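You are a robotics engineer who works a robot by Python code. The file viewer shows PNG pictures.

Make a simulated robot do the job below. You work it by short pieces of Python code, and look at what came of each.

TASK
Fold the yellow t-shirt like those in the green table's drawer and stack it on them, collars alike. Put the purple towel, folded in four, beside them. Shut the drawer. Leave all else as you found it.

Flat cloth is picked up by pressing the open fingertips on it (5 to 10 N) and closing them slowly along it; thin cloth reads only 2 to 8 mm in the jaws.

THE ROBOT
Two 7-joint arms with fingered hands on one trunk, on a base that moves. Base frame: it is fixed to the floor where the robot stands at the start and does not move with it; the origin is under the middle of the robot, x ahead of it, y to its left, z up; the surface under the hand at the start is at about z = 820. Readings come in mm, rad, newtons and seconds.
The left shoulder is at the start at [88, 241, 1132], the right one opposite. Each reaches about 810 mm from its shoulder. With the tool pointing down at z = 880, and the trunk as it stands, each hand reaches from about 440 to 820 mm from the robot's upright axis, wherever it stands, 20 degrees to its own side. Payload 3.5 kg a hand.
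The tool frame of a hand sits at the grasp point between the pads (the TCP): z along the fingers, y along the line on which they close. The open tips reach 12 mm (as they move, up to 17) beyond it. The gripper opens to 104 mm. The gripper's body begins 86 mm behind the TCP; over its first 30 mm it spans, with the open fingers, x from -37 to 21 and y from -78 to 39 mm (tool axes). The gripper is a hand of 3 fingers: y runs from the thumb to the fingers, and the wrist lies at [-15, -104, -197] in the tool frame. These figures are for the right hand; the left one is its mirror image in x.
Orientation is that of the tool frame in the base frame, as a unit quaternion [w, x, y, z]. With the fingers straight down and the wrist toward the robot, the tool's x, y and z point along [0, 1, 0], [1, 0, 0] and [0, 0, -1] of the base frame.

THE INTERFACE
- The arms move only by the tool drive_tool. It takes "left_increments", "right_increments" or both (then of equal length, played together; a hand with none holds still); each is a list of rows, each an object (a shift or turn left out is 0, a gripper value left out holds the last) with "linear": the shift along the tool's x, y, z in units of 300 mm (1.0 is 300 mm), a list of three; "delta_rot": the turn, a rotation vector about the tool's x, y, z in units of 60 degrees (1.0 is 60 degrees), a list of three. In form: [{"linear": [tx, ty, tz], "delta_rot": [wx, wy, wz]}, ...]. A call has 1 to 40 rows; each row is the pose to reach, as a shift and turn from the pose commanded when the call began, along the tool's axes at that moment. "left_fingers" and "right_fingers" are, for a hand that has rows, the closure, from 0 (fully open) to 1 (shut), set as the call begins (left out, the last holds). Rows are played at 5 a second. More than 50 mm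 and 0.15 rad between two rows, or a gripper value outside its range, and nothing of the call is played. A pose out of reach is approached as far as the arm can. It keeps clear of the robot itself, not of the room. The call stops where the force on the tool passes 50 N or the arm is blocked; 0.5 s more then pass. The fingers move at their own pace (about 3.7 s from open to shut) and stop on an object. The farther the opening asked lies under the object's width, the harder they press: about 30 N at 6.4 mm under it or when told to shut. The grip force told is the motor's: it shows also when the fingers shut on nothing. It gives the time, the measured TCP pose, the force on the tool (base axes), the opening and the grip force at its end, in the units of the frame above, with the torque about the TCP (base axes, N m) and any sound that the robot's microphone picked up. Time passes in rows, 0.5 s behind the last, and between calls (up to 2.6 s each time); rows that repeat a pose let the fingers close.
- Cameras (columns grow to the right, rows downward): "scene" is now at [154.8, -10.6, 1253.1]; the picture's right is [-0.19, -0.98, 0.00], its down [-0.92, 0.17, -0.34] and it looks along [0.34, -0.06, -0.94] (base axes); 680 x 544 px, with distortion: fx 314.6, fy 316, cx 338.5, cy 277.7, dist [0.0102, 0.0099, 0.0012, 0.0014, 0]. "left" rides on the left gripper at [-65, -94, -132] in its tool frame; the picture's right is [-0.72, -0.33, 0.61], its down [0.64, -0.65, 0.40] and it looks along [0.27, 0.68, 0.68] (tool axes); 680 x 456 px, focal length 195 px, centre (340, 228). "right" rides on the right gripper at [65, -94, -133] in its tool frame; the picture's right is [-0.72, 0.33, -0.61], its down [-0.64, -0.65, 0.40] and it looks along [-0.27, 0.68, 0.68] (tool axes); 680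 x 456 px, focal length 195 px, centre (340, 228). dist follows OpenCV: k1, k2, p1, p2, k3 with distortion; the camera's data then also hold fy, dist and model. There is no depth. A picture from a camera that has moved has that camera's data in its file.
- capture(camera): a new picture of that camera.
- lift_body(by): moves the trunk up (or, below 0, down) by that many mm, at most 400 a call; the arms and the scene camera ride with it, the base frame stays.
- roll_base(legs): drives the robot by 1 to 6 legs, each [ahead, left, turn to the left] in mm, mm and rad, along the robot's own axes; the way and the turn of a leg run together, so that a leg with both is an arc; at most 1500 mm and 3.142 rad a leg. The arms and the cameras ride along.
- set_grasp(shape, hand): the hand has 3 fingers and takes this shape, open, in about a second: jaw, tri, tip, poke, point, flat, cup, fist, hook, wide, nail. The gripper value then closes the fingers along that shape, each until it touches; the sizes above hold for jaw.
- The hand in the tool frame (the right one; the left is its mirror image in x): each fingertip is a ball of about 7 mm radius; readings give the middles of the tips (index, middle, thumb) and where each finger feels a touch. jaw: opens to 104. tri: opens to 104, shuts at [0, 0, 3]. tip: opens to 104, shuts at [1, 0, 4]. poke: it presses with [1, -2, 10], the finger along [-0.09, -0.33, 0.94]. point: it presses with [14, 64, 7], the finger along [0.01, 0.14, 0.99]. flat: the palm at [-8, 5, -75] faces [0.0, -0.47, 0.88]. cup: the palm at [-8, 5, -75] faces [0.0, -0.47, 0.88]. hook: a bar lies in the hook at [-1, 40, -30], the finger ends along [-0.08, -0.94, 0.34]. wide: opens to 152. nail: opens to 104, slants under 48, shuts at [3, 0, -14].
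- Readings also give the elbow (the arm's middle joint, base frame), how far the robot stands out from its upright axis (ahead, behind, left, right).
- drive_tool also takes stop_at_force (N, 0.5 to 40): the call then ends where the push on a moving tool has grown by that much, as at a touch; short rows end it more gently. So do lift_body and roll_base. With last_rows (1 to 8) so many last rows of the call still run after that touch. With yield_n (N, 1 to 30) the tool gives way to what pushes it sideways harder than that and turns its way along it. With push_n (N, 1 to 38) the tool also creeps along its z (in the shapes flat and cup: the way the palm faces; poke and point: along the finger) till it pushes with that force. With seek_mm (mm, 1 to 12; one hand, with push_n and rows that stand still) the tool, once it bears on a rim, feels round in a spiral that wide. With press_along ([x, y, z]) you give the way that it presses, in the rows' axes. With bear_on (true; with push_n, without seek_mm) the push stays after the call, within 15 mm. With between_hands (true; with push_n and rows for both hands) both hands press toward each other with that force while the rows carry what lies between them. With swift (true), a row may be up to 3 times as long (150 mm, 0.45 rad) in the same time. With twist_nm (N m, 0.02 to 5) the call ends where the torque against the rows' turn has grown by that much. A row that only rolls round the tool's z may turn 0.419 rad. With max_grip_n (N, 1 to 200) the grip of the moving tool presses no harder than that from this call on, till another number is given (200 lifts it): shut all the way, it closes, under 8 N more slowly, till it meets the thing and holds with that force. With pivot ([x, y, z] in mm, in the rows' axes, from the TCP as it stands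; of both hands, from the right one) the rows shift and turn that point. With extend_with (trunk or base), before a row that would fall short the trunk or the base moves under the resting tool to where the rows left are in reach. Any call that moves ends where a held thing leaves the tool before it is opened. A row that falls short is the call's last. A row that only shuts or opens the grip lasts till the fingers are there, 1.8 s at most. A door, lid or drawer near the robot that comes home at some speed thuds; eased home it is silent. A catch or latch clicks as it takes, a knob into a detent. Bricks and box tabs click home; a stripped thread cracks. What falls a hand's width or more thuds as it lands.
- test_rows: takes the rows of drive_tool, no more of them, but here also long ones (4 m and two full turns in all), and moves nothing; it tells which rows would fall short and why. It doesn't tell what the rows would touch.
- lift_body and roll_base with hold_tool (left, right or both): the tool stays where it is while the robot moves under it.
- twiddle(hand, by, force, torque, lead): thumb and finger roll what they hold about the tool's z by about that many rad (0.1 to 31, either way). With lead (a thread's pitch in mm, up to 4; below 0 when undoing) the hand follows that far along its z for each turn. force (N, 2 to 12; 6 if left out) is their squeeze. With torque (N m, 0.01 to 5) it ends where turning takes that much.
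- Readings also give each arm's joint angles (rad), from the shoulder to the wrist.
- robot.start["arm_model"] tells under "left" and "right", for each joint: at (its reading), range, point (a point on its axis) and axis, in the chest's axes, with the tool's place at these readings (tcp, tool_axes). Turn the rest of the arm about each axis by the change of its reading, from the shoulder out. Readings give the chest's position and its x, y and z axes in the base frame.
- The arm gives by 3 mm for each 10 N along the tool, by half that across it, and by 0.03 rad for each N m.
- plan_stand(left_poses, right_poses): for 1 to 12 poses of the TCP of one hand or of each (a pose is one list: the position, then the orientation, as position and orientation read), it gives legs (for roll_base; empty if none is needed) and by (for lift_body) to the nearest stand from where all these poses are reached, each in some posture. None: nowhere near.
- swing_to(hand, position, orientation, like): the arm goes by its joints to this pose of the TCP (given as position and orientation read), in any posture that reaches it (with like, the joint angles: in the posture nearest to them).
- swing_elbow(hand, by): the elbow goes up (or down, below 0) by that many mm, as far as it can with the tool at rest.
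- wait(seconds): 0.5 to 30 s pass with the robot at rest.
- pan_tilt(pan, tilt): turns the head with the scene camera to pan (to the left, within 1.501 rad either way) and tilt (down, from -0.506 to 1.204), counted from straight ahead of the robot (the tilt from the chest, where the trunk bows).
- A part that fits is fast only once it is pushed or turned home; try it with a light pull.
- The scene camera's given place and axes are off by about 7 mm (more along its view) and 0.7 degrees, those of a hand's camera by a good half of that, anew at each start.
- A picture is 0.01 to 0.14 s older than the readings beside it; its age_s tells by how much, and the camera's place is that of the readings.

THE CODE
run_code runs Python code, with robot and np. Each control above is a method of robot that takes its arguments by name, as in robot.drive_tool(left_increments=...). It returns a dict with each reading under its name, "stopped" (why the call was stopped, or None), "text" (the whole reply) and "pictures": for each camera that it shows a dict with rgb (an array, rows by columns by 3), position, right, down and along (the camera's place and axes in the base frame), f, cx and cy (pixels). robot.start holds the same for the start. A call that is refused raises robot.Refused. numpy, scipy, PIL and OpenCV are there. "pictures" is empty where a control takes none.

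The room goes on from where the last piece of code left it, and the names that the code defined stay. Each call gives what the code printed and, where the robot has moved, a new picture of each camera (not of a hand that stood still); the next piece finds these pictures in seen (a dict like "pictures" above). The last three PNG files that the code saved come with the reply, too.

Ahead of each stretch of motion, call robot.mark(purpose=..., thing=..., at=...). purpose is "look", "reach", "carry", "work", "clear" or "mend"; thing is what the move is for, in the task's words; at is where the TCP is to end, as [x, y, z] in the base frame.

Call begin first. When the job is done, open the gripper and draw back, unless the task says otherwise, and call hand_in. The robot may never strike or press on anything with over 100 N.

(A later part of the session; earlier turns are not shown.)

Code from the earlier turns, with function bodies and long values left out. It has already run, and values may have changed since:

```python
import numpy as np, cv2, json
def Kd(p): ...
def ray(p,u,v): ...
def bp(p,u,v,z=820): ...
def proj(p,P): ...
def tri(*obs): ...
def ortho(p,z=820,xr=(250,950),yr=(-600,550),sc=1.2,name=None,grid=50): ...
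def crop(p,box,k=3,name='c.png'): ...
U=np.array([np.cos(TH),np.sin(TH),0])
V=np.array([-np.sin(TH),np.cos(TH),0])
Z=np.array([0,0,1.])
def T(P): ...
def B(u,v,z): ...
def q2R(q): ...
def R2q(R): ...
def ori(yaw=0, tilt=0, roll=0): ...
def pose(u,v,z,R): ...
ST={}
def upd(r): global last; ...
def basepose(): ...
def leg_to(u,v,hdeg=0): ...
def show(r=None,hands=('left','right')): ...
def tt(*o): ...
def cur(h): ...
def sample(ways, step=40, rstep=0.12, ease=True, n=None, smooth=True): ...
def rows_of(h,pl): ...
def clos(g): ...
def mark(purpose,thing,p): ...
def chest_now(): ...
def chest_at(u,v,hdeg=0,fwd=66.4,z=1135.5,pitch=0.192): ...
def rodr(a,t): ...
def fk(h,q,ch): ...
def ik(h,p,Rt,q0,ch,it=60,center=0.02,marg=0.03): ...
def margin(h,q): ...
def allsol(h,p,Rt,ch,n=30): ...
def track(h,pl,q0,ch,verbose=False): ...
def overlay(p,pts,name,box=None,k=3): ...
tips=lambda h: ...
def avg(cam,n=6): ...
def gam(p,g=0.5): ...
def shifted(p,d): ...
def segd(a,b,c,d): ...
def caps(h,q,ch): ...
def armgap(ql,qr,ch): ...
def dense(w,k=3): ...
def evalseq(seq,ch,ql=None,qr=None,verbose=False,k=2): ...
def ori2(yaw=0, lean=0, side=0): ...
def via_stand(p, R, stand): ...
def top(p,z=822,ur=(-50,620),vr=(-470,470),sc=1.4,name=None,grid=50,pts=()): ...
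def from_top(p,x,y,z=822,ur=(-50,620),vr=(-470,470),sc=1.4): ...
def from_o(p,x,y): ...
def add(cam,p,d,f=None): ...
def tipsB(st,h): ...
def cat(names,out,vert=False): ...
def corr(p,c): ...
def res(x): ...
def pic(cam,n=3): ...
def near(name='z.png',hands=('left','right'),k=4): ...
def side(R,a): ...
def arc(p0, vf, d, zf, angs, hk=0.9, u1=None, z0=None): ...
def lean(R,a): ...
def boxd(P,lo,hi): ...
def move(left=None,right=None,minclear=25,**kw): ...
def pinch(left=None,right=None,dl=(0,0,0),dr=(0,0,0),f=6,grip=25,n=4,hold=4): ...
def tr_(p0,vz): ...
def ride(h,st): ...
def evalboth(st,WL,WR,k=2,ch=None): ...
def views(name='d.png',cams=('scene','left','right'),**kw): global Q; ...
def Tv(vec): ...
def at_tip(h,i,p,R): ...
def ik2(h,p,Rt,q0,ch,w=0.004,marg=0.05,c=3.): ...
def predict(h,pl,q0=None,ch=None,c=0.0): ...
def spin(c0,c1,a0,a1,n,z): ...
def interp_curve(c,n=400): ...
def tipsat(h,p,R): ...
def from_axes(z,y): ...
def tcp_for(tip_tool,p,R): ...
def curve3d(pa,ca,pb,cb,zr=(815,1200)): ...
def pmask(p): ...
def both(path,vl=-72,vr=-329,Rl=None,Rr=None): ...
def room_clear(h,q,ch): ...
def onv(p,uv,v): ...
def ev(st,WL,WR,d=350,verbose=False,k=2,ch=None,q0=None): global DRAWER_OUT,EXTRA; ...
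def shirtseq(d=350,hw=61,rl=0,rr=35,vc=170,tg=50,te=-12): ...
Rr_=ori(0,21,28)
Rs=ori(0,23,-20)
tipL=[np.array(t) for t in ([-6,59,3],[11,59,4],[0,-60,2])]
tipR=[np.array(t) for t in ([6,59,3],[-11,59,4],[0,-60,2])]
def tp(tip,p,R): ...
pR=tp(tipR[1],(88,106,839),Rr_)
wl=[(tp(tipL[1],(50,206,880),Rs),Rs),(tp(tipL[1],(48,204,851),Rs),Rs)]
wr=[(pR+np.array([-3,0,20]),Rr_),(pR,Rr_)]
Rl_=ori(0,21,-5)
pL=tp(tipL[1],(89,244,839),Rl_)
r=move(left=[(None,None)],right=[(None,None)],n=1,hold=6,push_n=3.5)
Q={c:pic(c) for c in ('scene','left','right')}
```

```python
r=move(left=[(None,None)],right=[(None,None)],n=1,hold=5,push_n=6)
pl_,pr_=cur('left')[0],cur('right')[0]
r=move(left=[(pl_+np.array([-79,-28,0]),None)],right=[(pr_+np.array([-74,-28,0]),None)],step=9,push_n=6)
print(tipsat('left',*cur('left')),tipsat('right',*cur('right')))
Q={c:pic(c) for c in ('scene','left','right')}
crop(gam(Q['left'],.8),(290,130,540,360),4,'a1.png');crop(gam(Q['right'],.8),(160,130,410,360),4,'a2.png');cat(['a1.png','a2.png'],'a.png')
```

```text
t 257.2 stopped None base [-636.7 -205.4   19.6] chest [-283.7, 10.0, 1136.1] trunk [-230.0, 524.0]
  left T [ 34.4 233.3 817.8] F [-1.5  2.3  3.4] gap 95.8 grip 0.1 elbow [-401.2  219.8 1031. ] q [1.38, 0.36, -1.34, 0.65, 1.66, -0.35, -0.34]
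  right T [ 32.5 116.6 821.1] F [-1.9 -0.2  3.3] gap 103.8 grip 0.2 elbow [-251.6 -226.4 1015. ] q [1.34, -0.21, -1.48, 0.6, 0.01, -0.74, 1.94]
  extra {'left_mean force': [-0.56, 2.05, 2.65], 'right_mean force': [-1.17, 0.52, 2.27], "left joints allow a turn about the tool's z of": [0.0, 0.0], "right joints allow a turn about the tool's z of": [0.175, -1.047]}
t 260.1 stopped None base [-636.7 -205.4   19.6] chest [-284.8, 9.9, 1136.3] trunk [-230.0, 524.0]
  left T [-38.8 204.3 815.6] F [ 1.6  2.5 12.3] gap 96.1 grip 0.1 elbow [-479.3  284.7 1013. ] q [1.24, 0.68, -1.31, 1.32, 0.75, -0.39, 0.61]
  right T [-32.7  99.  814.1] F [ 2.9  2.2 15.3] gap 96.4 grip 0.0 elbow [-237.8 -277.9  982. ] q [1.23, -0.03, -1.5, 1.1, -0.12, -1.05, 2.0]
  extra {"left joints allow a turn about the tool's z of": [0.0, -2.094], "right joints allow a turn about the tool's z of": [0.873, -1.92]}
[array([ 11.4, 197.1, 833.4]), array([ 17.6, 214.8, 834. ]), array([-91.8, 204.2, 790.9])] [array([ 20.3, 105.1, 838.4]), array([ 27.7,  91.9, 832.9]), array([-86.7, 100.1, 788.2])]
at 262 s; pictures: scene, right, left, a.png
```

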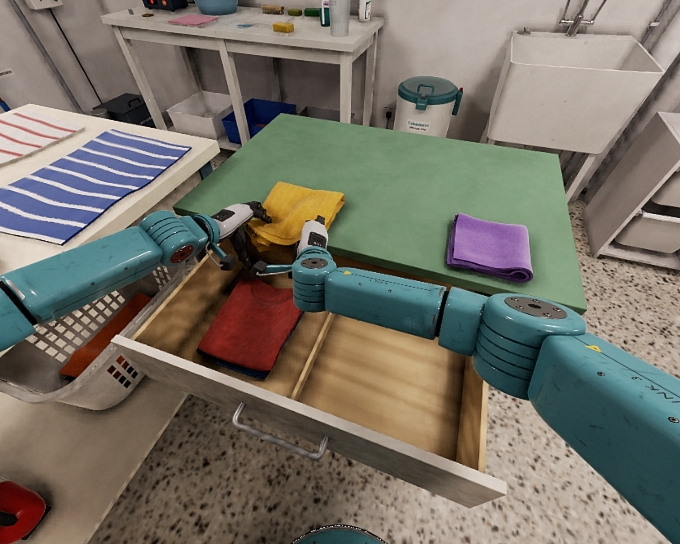

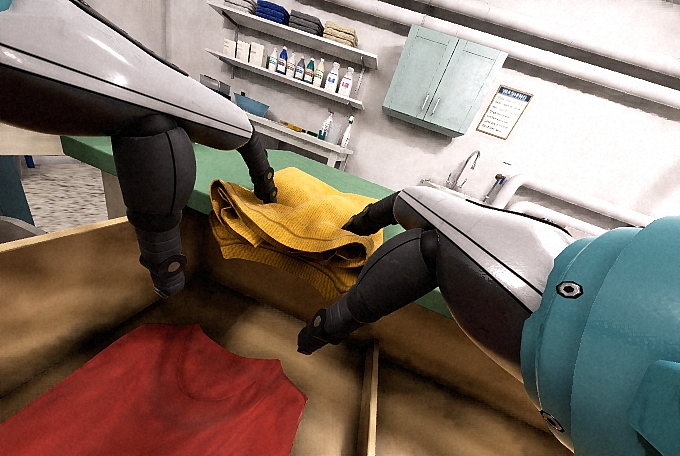

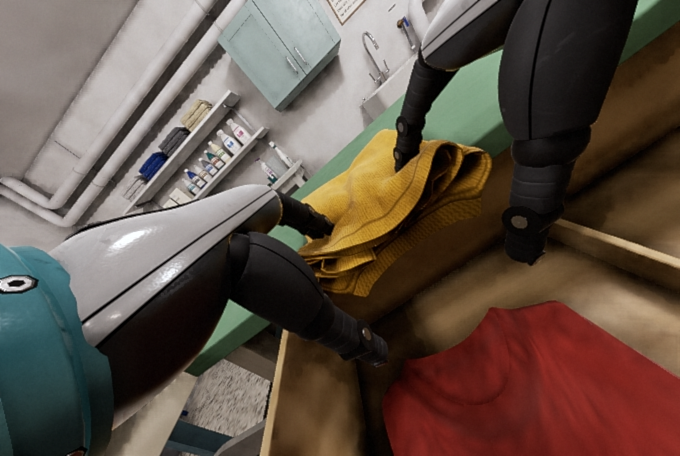

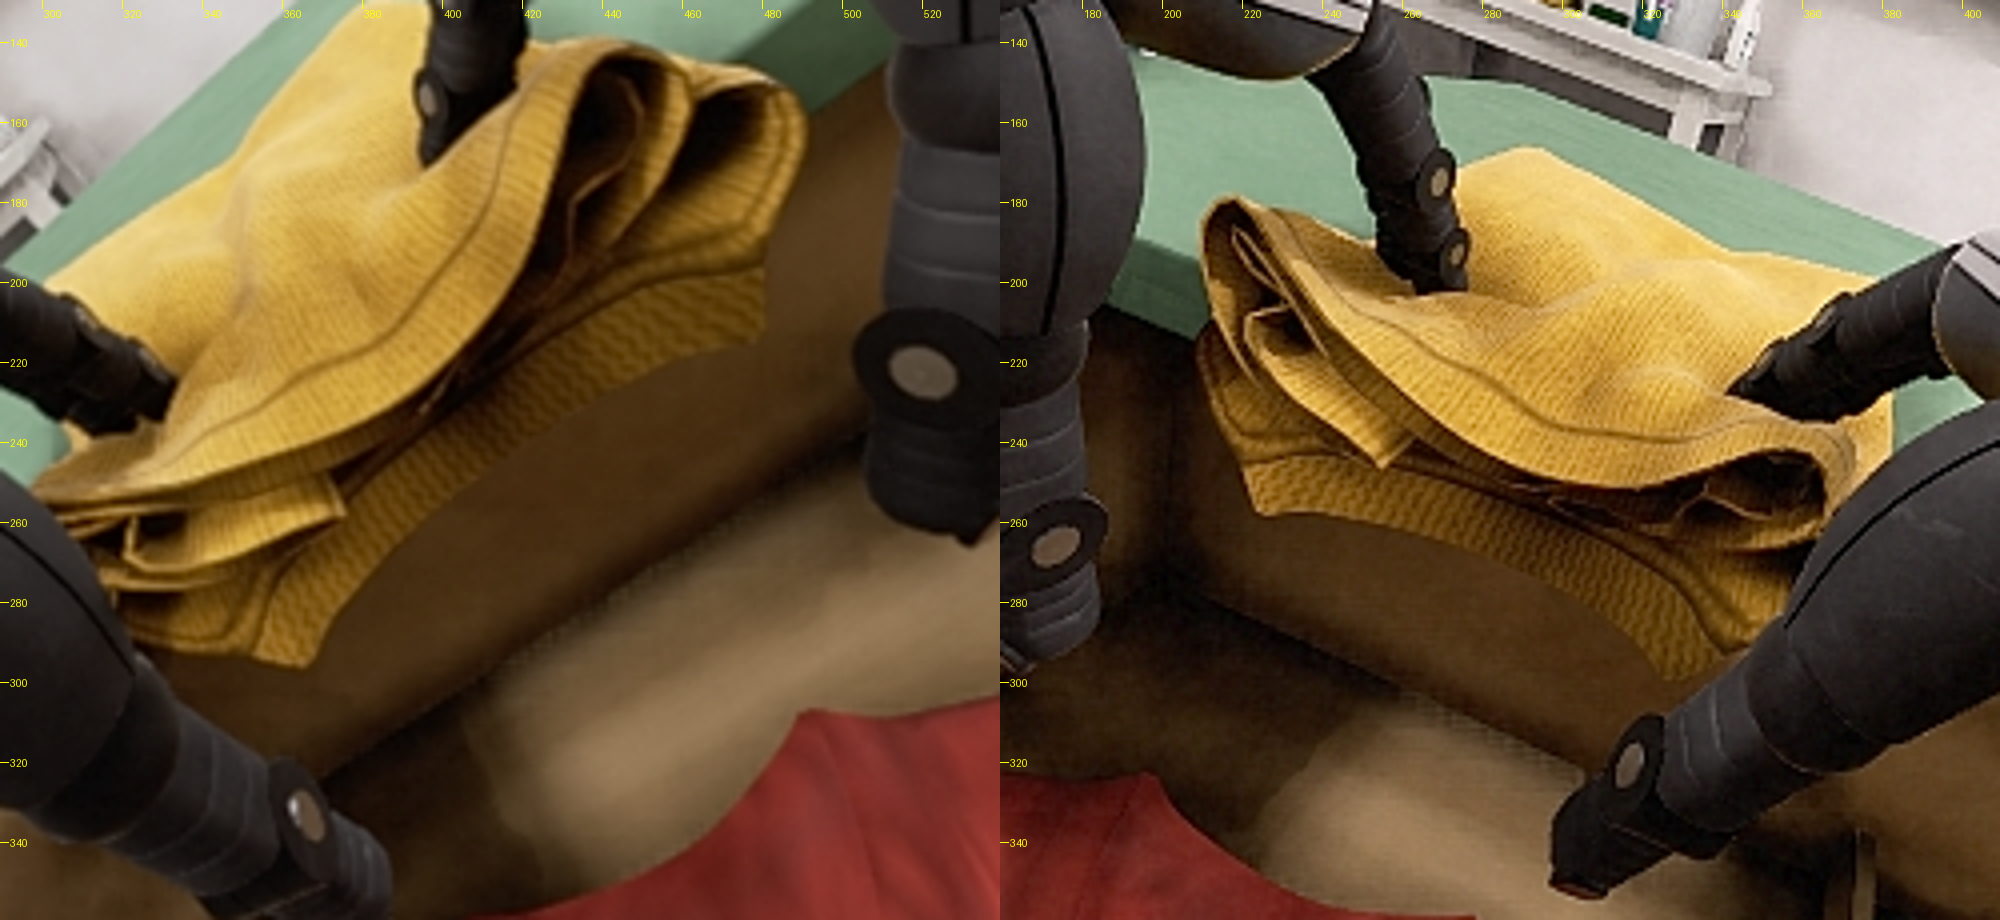

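```python
L_,R_=Q['left'],Q['right']
for n,a,b in (('collar tip L',(366,296),(225,258)),('collar tip R',(480,214),(327,300)),('collar seam L',(350,292),(220,246)),('inner end',(375,258),(254,246)),('hem loop top L',(297,251),(216,179)),('hem loop top R',(447,141),(356,236)),('collar seam R',(480,195),(341,293))):
    print(n,end=' ');tt((L_,*a),(R_,*b))
S_c=Q['scene'];crop(gam(S_c,.8),(215,165,365,285),6,'c.png')
top(S_c,z=835,ur=(-100,200),vr=(0,300),sc=3,name='a.png',grid=20)
```

```text
collar tip L [-41.1 203.2 781.8] [0.0, 0.0]
collar tip R [-54.1  96.4 797.4] [0.1, 0.1]
collar seam L [-36.5 213.  790.3] [1.1, 1.1]
inner end [-45.9 173.  812.4] [0.3, 0.3]
hem loop top L [-53.7 207.9 860.7] [0.1, 0.1]
hem loop top R [-52.5  94.  857.3] [2.5, 2.5]
collar seam R [-47.5  87.7 804.8] [0.5, 0.5]
at 262 s; pictures: c.png, a.png
```

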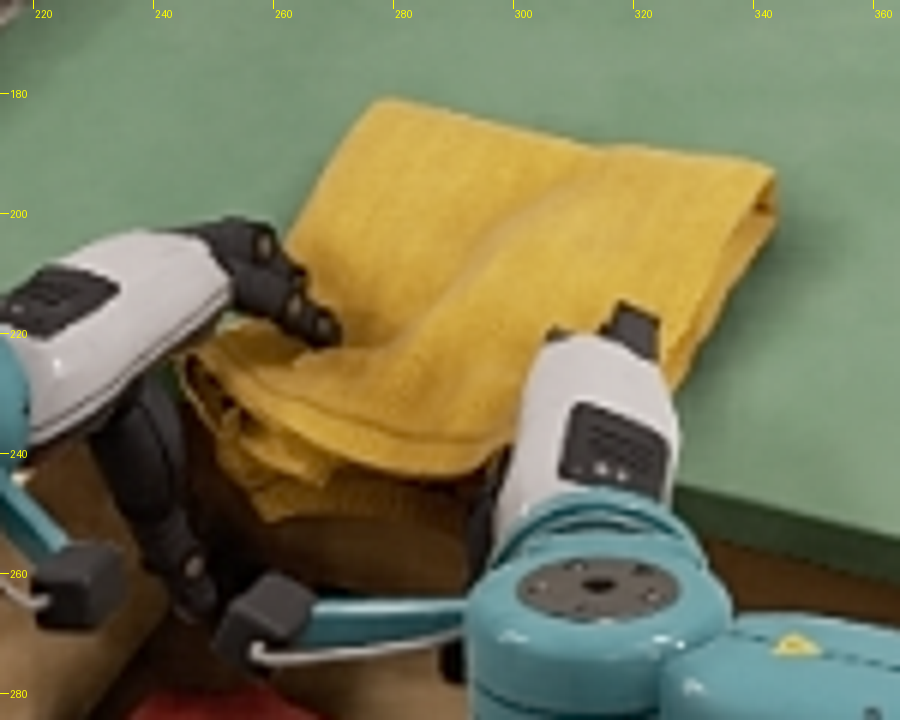

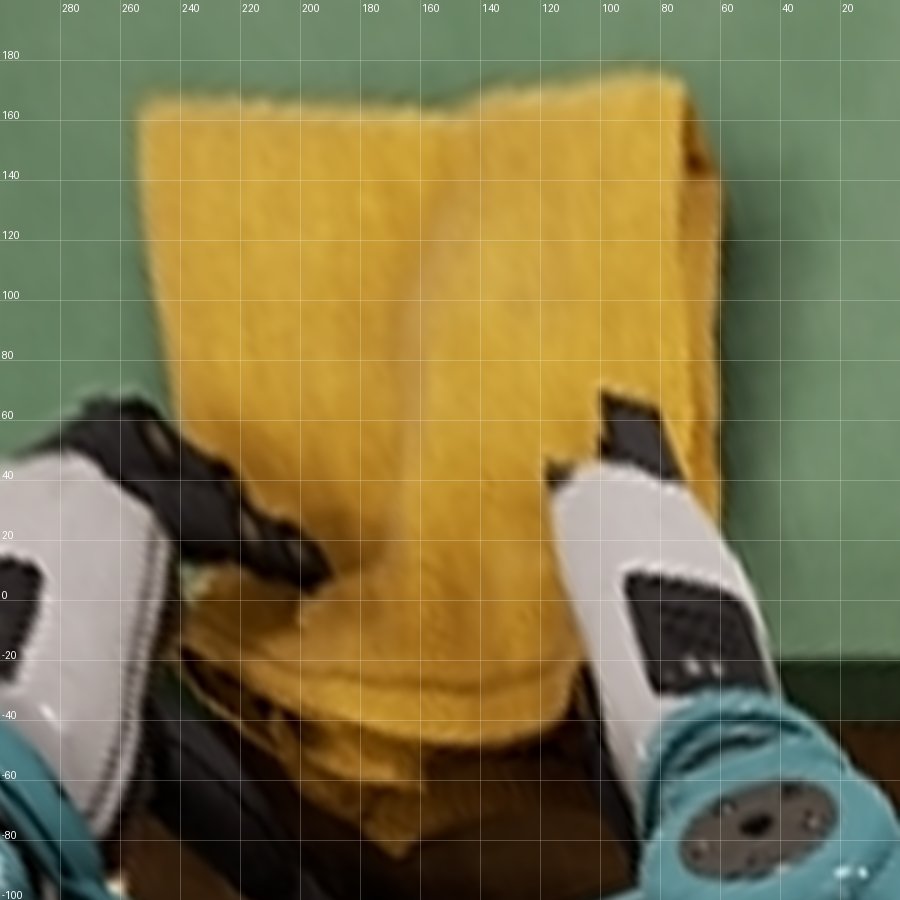

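```python
VL,VR=208,95
def GL(t): return ori(0,t,-5)
def GR(t): return ori(0,t,31)
def th(h,u,z,t,v=None):
    R=GL(t) if h=='left' else GR(t);v=v or (VL if h=='left' else VR)
    return (tp(np.array([0,-60,2.]),(u,v,z),R),R)
pl_,Rl0=cur('left');pr_,Rr0=cur('right')
for tg in (56,60):
    WL=[(pl_+[0,0,22],Rl0),th('left',-75,776,tg-6),th('left',-42,760,tg),th('left',-12,755,tg),th('left',-22,785,tg),th('left',-16,811,tg)]
    WR=[(pr_+[0,0,22],Rr0),th('right',-85,786,tg-6),th('right',-50,770,tg),th('right',-16,764,tg),th('right',-22,790,tg),th('right',-16,811,tg)]
    _=ev(tuple(basepose()),[cur('left')]+WL,[cur('right')]+WR,d=340,ch=chest_now(),q0={h:ST[h+'_joint angles'] for h in ('left','right')},verbose=True)
move(left=WL,right=WR,test=True)
```

```text
(np.float64(-636.7023631654184), np.float64(-205.3589071347326), np.float64(19.559239276068283))  | l err 0 marg 0.70 clear 6 fore/front | r err 0 marg 0.18 clear 48 fore/front | gap 18
    l [1.24, 0.68, -1.31, 1.32, 0.75, -0.39, 0.62] 0 [-480.5  284.1 1013.6] 111 wrist/sideL
    l [1.28, 0.7, -1.31, 1.37, 0.77, -0.44, 0.61] 0 [-481.8  289.7 1023.6] 122 upper/pile
    l [0.74, 0.54, -0.69, 1.29, 0.32, 0.04, 0.48] 0 [-530.6  235.2  915. ] 28 fore/front
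    l [0.81, 0.41, -0.71, 1.0, 0.29, 0.29, 0.45] 0 [-496.8  210.   913.7] 6 fore/front
    l [0.94, 0.31, -0.78, 0.74, 0.26, 0.4, 0.5] 0 [-456.1  193.   931.9] 14 fore/sideL
    l [0.88, 0.4, -0.74, 0.99, 0.28, 0.25, 0.48] 0 [-480.4  211.9  926.3] 33 fore/front
    l [0.91, 0.43, -0.74, 1.05, 0.29, 0.17, 0.5] 0 [-479.1  219.4  933.3] 53 fore/front
    r [1.23, -0.03, -1.49, 1.1, -0.13, -1.05, 2.0] 0 [-239.5 -278.5  981.6] 109 wrist/green
    r [1.25, -0.01, -1.46, 1.17, -0.09, -1.1, 1.96] 0 [-233.2 -282.2  988.5] 122 wrist/green
    r [1.15, -0.04, -1.67, 1.1, -0.69, -1.2, 2.26] 0 [-255.6 -281.2  957.4] 48 fore/front
    r [1.12, -0.12, -1.68, 0.81, -0.86, -1.11, 2.42] 0 [-271.7 -261.4  953.2] 58 fore/front
    r [1.13, -0.22, -1.65, 0.52, -0.95, -0.97, 2.58] 0 [-286.1 -235.8  959.7] 67 wrist/green
    r [1.14, -0.12, -1.57, 0.78, -0.91, -1.02, 2.4] 0 [-266.1 -261.4  959.6] 79 wrist/green
    r [1.16, -0.08, -1.52, 0.86, -0.89, -1.01, 2.32] 0 [-257.1 -269.7  964.1] 82 wrist/green
(np.float64(-636.7023631654184), np.float64(-205.3589071347326), np.float64(19.559239276068283))  | l err 0 marg 0.65 clear -5 fore/front | r err 0 marg 0.13 clear 38 fore/front | gap 18
    l [1.24, 0.68, -1.31, 1.32, 0.75, -0.39, 0.62] 0 [-480.5  284.1 1013.6] 111 wrist/sideL
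    l [1.28, 0.7, -1.31, 1.37, 0.77, -0.44, 0.61] 0 [-481.8  289.7 1023.6] 122 upper/pile
    l [0.7, 0.52, -0.65, 1.27, 0.32, 0.13, 0.42] 0 [-535.6  227.8  906.7] 15 fore/front
    l [0.78, 0.39, -0.68, 0.97, 0.29, 0.39, 0.41] 0 [-498.   203.9  908.6] -5 fore/front
    l [0.92, 0.29, -0.75, 0.69, 0.26, 0.5, 0.46] 0 [-455.4  186.3  927.9] 8 fore/sideL
    l [0.85, 0.38, -0.7, 0.96, 0.28, 0.34, 0.44] 0 [-482.4  205.5  920. ] 21 fore/front
    l [0.87, 0.4, -0.69, 1.03, 0.29, 0.26, 0.45] 0 [-482.1  212.7  925.6] 41 fore/front
    r [1.23, -0.03, -1.49, 1.1, -0.13, -1.05, 2.0] 0 [-239.5 -278.5  981.6] 109 wrist/green
    r [1.25, -0.01, -1.46, 1.17, -0.09, -1.1, 1.96] 0 [-233.2 -282.2  988.5] 122 wrist/green
    r [1.14, -0.06, -1.7, 1.07, -0.75, -1.24, 2.29] 0 [-259.2 -277.7  955.4] 38 fore/front
    r [1.11, -0.15, -1.71, 0.76, -0.92, -1.15, 2.46] 0 [-278.2 -255.6  950.7] 51 fore/front
    r [1.11, -0.28, -1.69, 0.4, -1.03, -1.0, 2.66] 0 [-298.9 -224.2  958.1] 63 fore/front
    r [1.13, -0.14, -1.6, 0.72, -0.99, -1.05, 2.45] 0 [-272.1 -256.1  956.9] 78 fore/front
    r [1.14, -0.1, -1.54, 0.82, -0.97, -1.04, 2.36] 0 [-262.  -265.7  961.1] 83 wrist/green
  predict left clear -6 fore/front err 0 q [0.86, 0.39, -0.65, 1.03, 0.16, 0.26, 0.54] elbow [-482.3  208.4  922.2]
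  predict right clear 38 fore/front err 0 q [1.17, -0.1, -1.6, 0.82, -0.92, -1.06, 2.38] elbow [-258.9 -264.6  965.8]
TEST 10 rows: every row is in reach
left fingertips at the last pose, as now bent (base frame): [[427.0, 143.0, 897.0], [437.0, 157.0, 902.0], [373.0, 171.0, 803.0]]
right fingertips at the last pose, as now bent (base frame): [[386.0, 50.0, 893.0], [391.0, 32.0, 897.0], [330.0, 66.0, 801.0]]
at 264 s; pictures: scene
```

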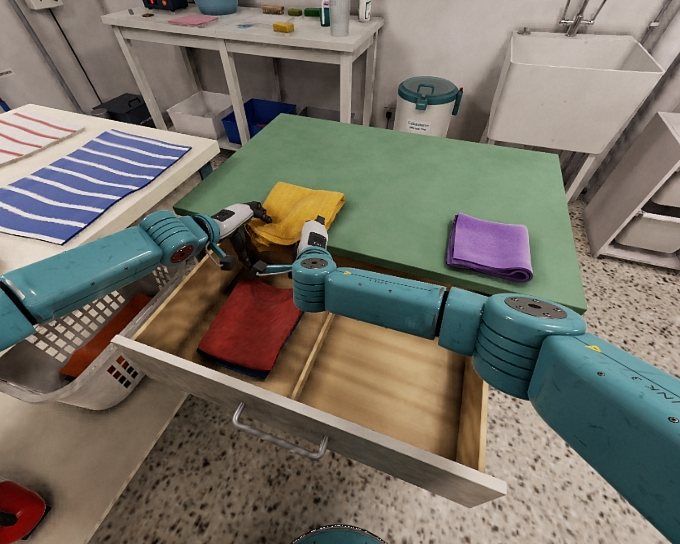

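```python
mark('reach','yellow t-shirt',(-12,151,825))
r=move(left=[(pl_+[0,0,24],Rl0),th('left',-80,792,46)],right=[(pr_+[0,0,24],Rr0),th('right',-85,792,50)],lf=None,step=25)
Q={c:pic(c) for c in ('scene','left','right')}
crop(gam(Q['left'],.7),(290,130,540,380),4,'a1.png');crop(gam(Q['right'],.7),(160,130,410,380),4,'a2.png');cat(['a1.png','a2.png'],'a.png')
print(tipsat('left',*cur('left')),tipsat('right',*cur('right')))
```

```text
t 265.8 stopped None base [-636.7 -205.4   19.6] chest [-283.3, 10.0, 1136.5] trunk [-230.0, 524.0]
  left T [-41.2 208.5 828.2] F [-2.5  2.3  2.3] gap 96.4 grip 0.2 elbow [-528.5  256.8  935. ] q [0.82, 0.62, -0.81, 1.37, 0.17, -0.1, 0.74]
  right T [-49.5  93.4 829.6] F [-0.8  1.6  0.7] gap 99.2 grip 0.2 elbow [-255.9 -283.9  953. ] q [1.13, -0.03, -1.62, 1.12, -0.67, -1.19, 2.22]
  extra {"left joints allow a turn about the tool's z of": [5.061, -1.396], "right joints allow a turn about the tool's z of": [1.396, -1.745]}
[array([  3.1, 202.1, 867. ]), array([  4.8, 218.8, 865.7]), array([-81.8, 208.7, 786.1])] [array([-10.2, 100.5, 874.2]), array([ -2.9,  85.3, 867.1]), array([-88.2,  95. , 783.9])]
at 267 s; pictures: scene, right, left, a.png
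```

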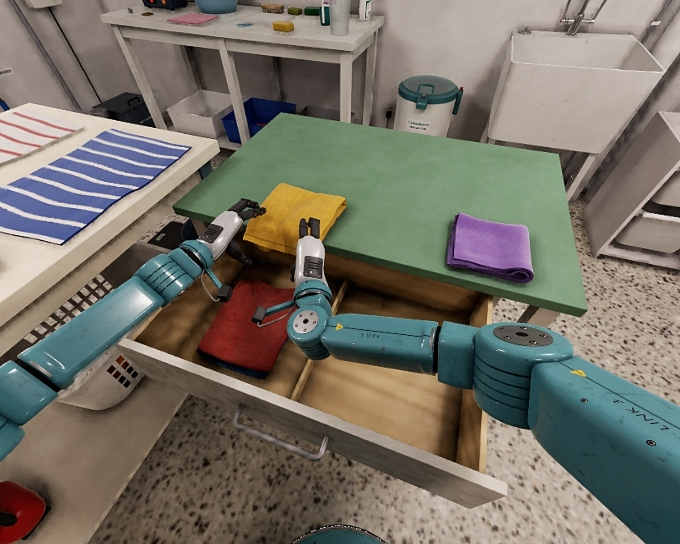

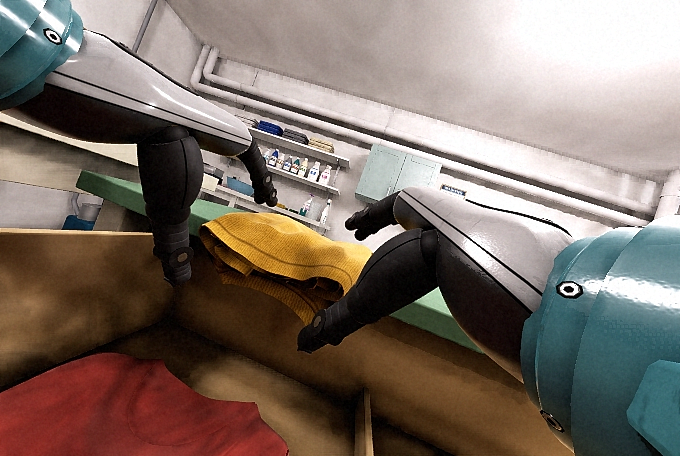

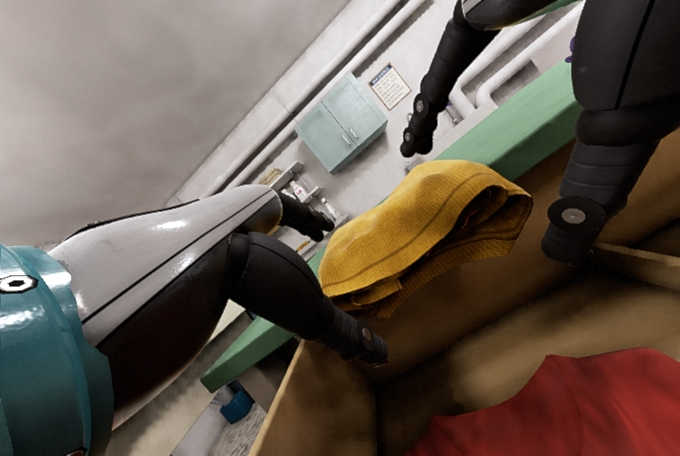

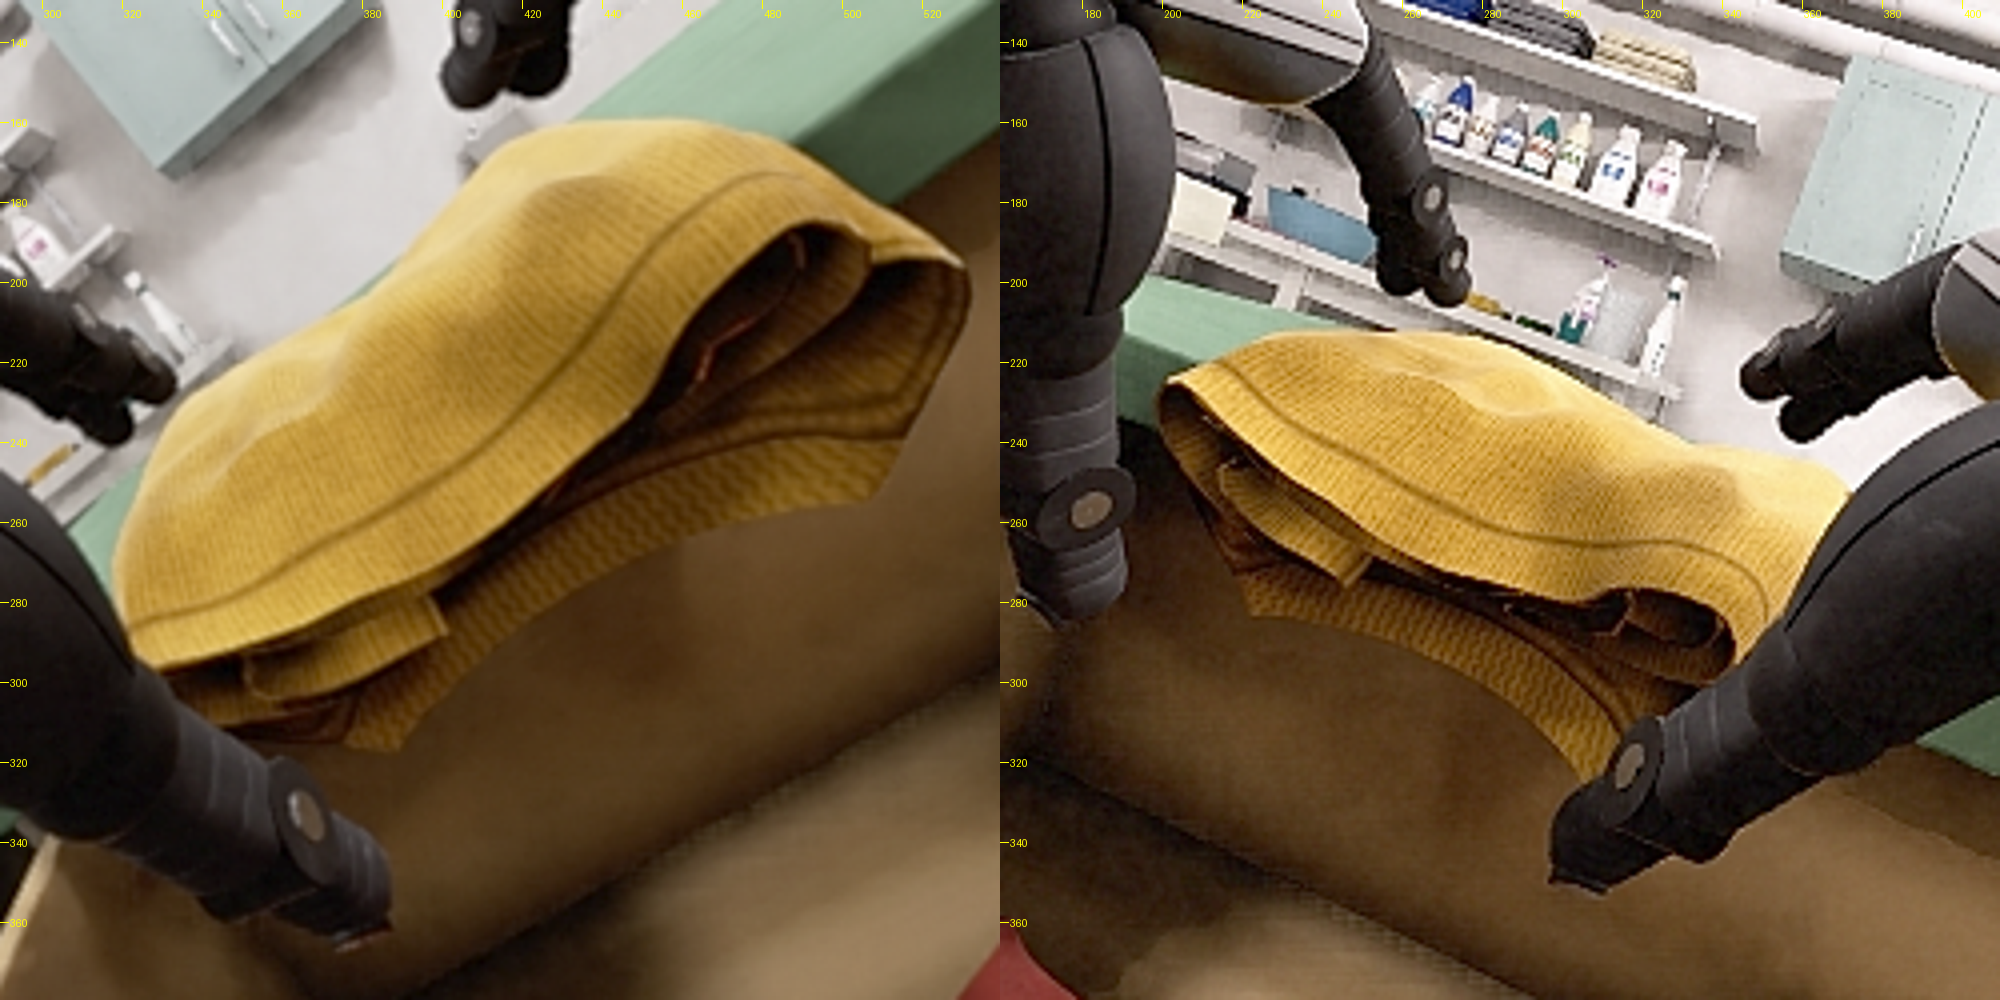

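```python
L_,R_=Q['left'],Q['right']
for n,a,b in (('collar tip L',(389,317),(222,283)),('collar tip R',(507,254),(309,327)),('collar seam L',(375,315),(218,274)),('inner end',(400,288),(246,275)),('hem R fold',(506,193),(343,291))):
    print(n,end=' ');tt((L_,*a),(R_,*b))
# thumb outline of left hand in right camera: joint centre
for n,pt in (('L thumb joint',(182,257)),):
    o,rr=ray(R_,*pt);o=T(o);d=Tv(rr) if False else np.array([rr@U,rr@V,rr@Z]);print(n,o+d*(199-o[1])/d[1])
for pt in ((170,283),(187,280),(191,268),(190,240),(189,210),(198,195),(203,170)):
    o,rr=ray(R_,*pt);o=T(o);d=np.array([rr@U,rr@V,rr@Z]);print(pt,o+d*(208-o[1])/d[1])
```

```text
collar tip L [-28.6 203.9 766.9] [0.1, 0.1]
collar tip R [-40.7  99.8 766.7] [0.5, 0.5]
collar seam L [-22.9 215.2 772. ] [0.6, 0.6]
inner end [-36.4 178.1 787.4] [0.1, 0.1]
hem R fold [-52.8  82.1 811.1] [2.6, 2.6]
L thumb joint [-95.  199.  804.4]
(170, 283) [-86.7 208.  778.9]
(187, 280) [-71.4 208.  778. ]
(191, 268) [-72.1 208.  788.9]
(190, 240) [-83.5 208.  814.1]
(189, 210) [-94.2 208.  837.6]
(198, 195) [-91.6 208.  850.1]
(203, 170) [-95.3 208.  868.8]
at 267 s; pictures: none, as the robot has not moved
```

```python
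Ra=ori(0,28,-14);Rb=ori(0,28,28)
a0=tp(tipL[1],(27,217,833.2),Ra);b0=tp(tipR[1],(29,91,833.0),Rb)
dv=np.array([0,-45,0.])
wl=[(a0+[-6,0,26],Ra),(a0,Ra)];wr=[(b0+[-6,0,28],Rb),(b0,Rb)]
mark('mend','yellow t-shirt',a0+dv+[18,0,0])
r=move(left=wl,right=wr,step=22)
print(tipsat('left',*cur('left')),tipsat('right',*cur('right')))
```

```text
t 269.3 stopped None base [-636.8 -205.4   19.6] chest [-283.6, 10.1, 1136.1] trunk [-230.0, 524.0]
  left T [-27.9 207.5 812.1] F [-1.5  2.3  3.9] gap 96.7 grip 0.1 elbow [-461.1  287.6 1048. ] q [1.44, 0.67, -1.74, 1.15, 0.78, 0.04, 0.93]
  right T [-28.  100.  814.6] F [-1.2  0.4  3.7] gap 99.5 grip 0.0 elbow [-241.2 -274.9  978. ] q [1.22, -0.04, -1.53, 1.08, -0.23, -1.06, 2.06]
  extra {"left joints allow a turn about the tool's z of": [0.698, -2.269], "right joints allow a turn about the tool's z of": [0.873, -2.094]}
[array([ 24.8, 201.4, 838.6]), array([ 27.5, 217.5, 834. ]), array([-78.4, 206.7, 782.5])] [array([ 23.9, 107.5, 843.4]), array([ 27.8,  90.9, 836.3]), array([-79.6, 101.2, 784.1])]
at 269 s; pictures: scene, right, left
```

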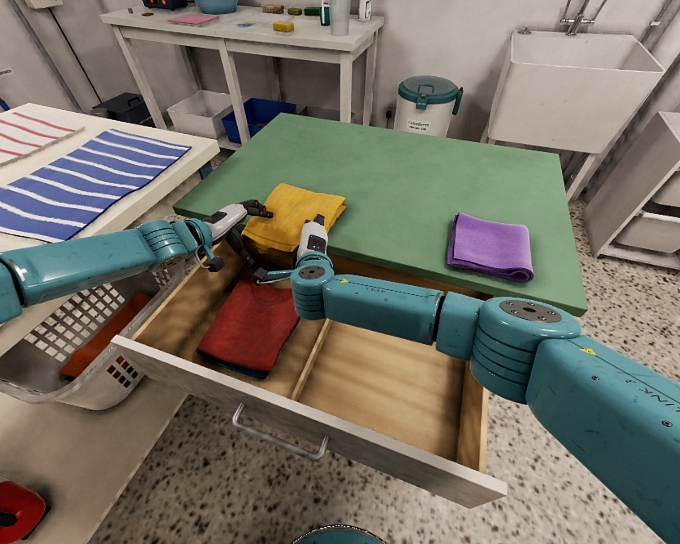

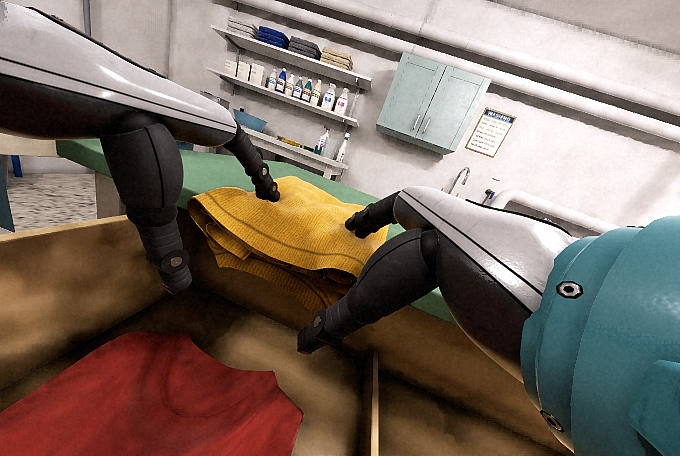

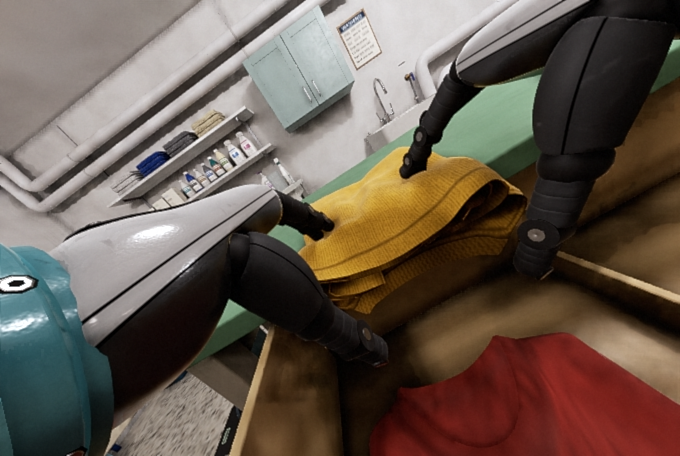

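```python
pl_,pr_=cur('left')[0],cur('right')[0]
r=move(left=[(pl_+[0,0,-2.2],None),(pl_+[19,-45,-2.2],None)],right=[(pr_+[0,0,-1.8],None),(pr_+[20,-45,-1.8],None)],step=8,smooth=False,n=8,ease=False)
Q={c:pic(c) for c in ('scene','left','right')}
crop(gam(Q['left'],.7),(290,130,540,380),4,'a1.png');crop(gam(Q['right'],.7),(160,130,410,380),4,'a2.png');cat(['a1.png','a2.png'],'a.png')
top(Q['scene'],z=835,ur=(-100,220),vr=(-30,290),sc=2.5,name='c.png',grid=20)
```

```text
t 273.7 stopped None base [-636.7 -205.4   19.6] chest [-283.8, 10.4, 1136.1] trunk [-230.0, 524.0]
  left T [ -9.1 163.  811.2] F [-2.2  2.8  4.9] gap 96.7 grip 0.0 elbow [-449.9  267.3 1022. ] q [1.33, 0.58, -1.54, 1.16, 0.7, -0.1, 0.87]
  right T [ -8.2  55.6 814.6] F [-1.   2.4  4.9] gap 103.8 grip 0.1 elbow [-224.2 -320.9  973. ] q [1.2, 0.12, -1.5, 1.24, -0.24, -1.05, 2.04]
  extra {"left joints allow a turn about the tool's z of": [0.698, -2.094], "right joints allow a turn about the tool's z of": [1.396, -2.269]}
at 275 s; pictures: scene, right, left, a.png, c.png
```

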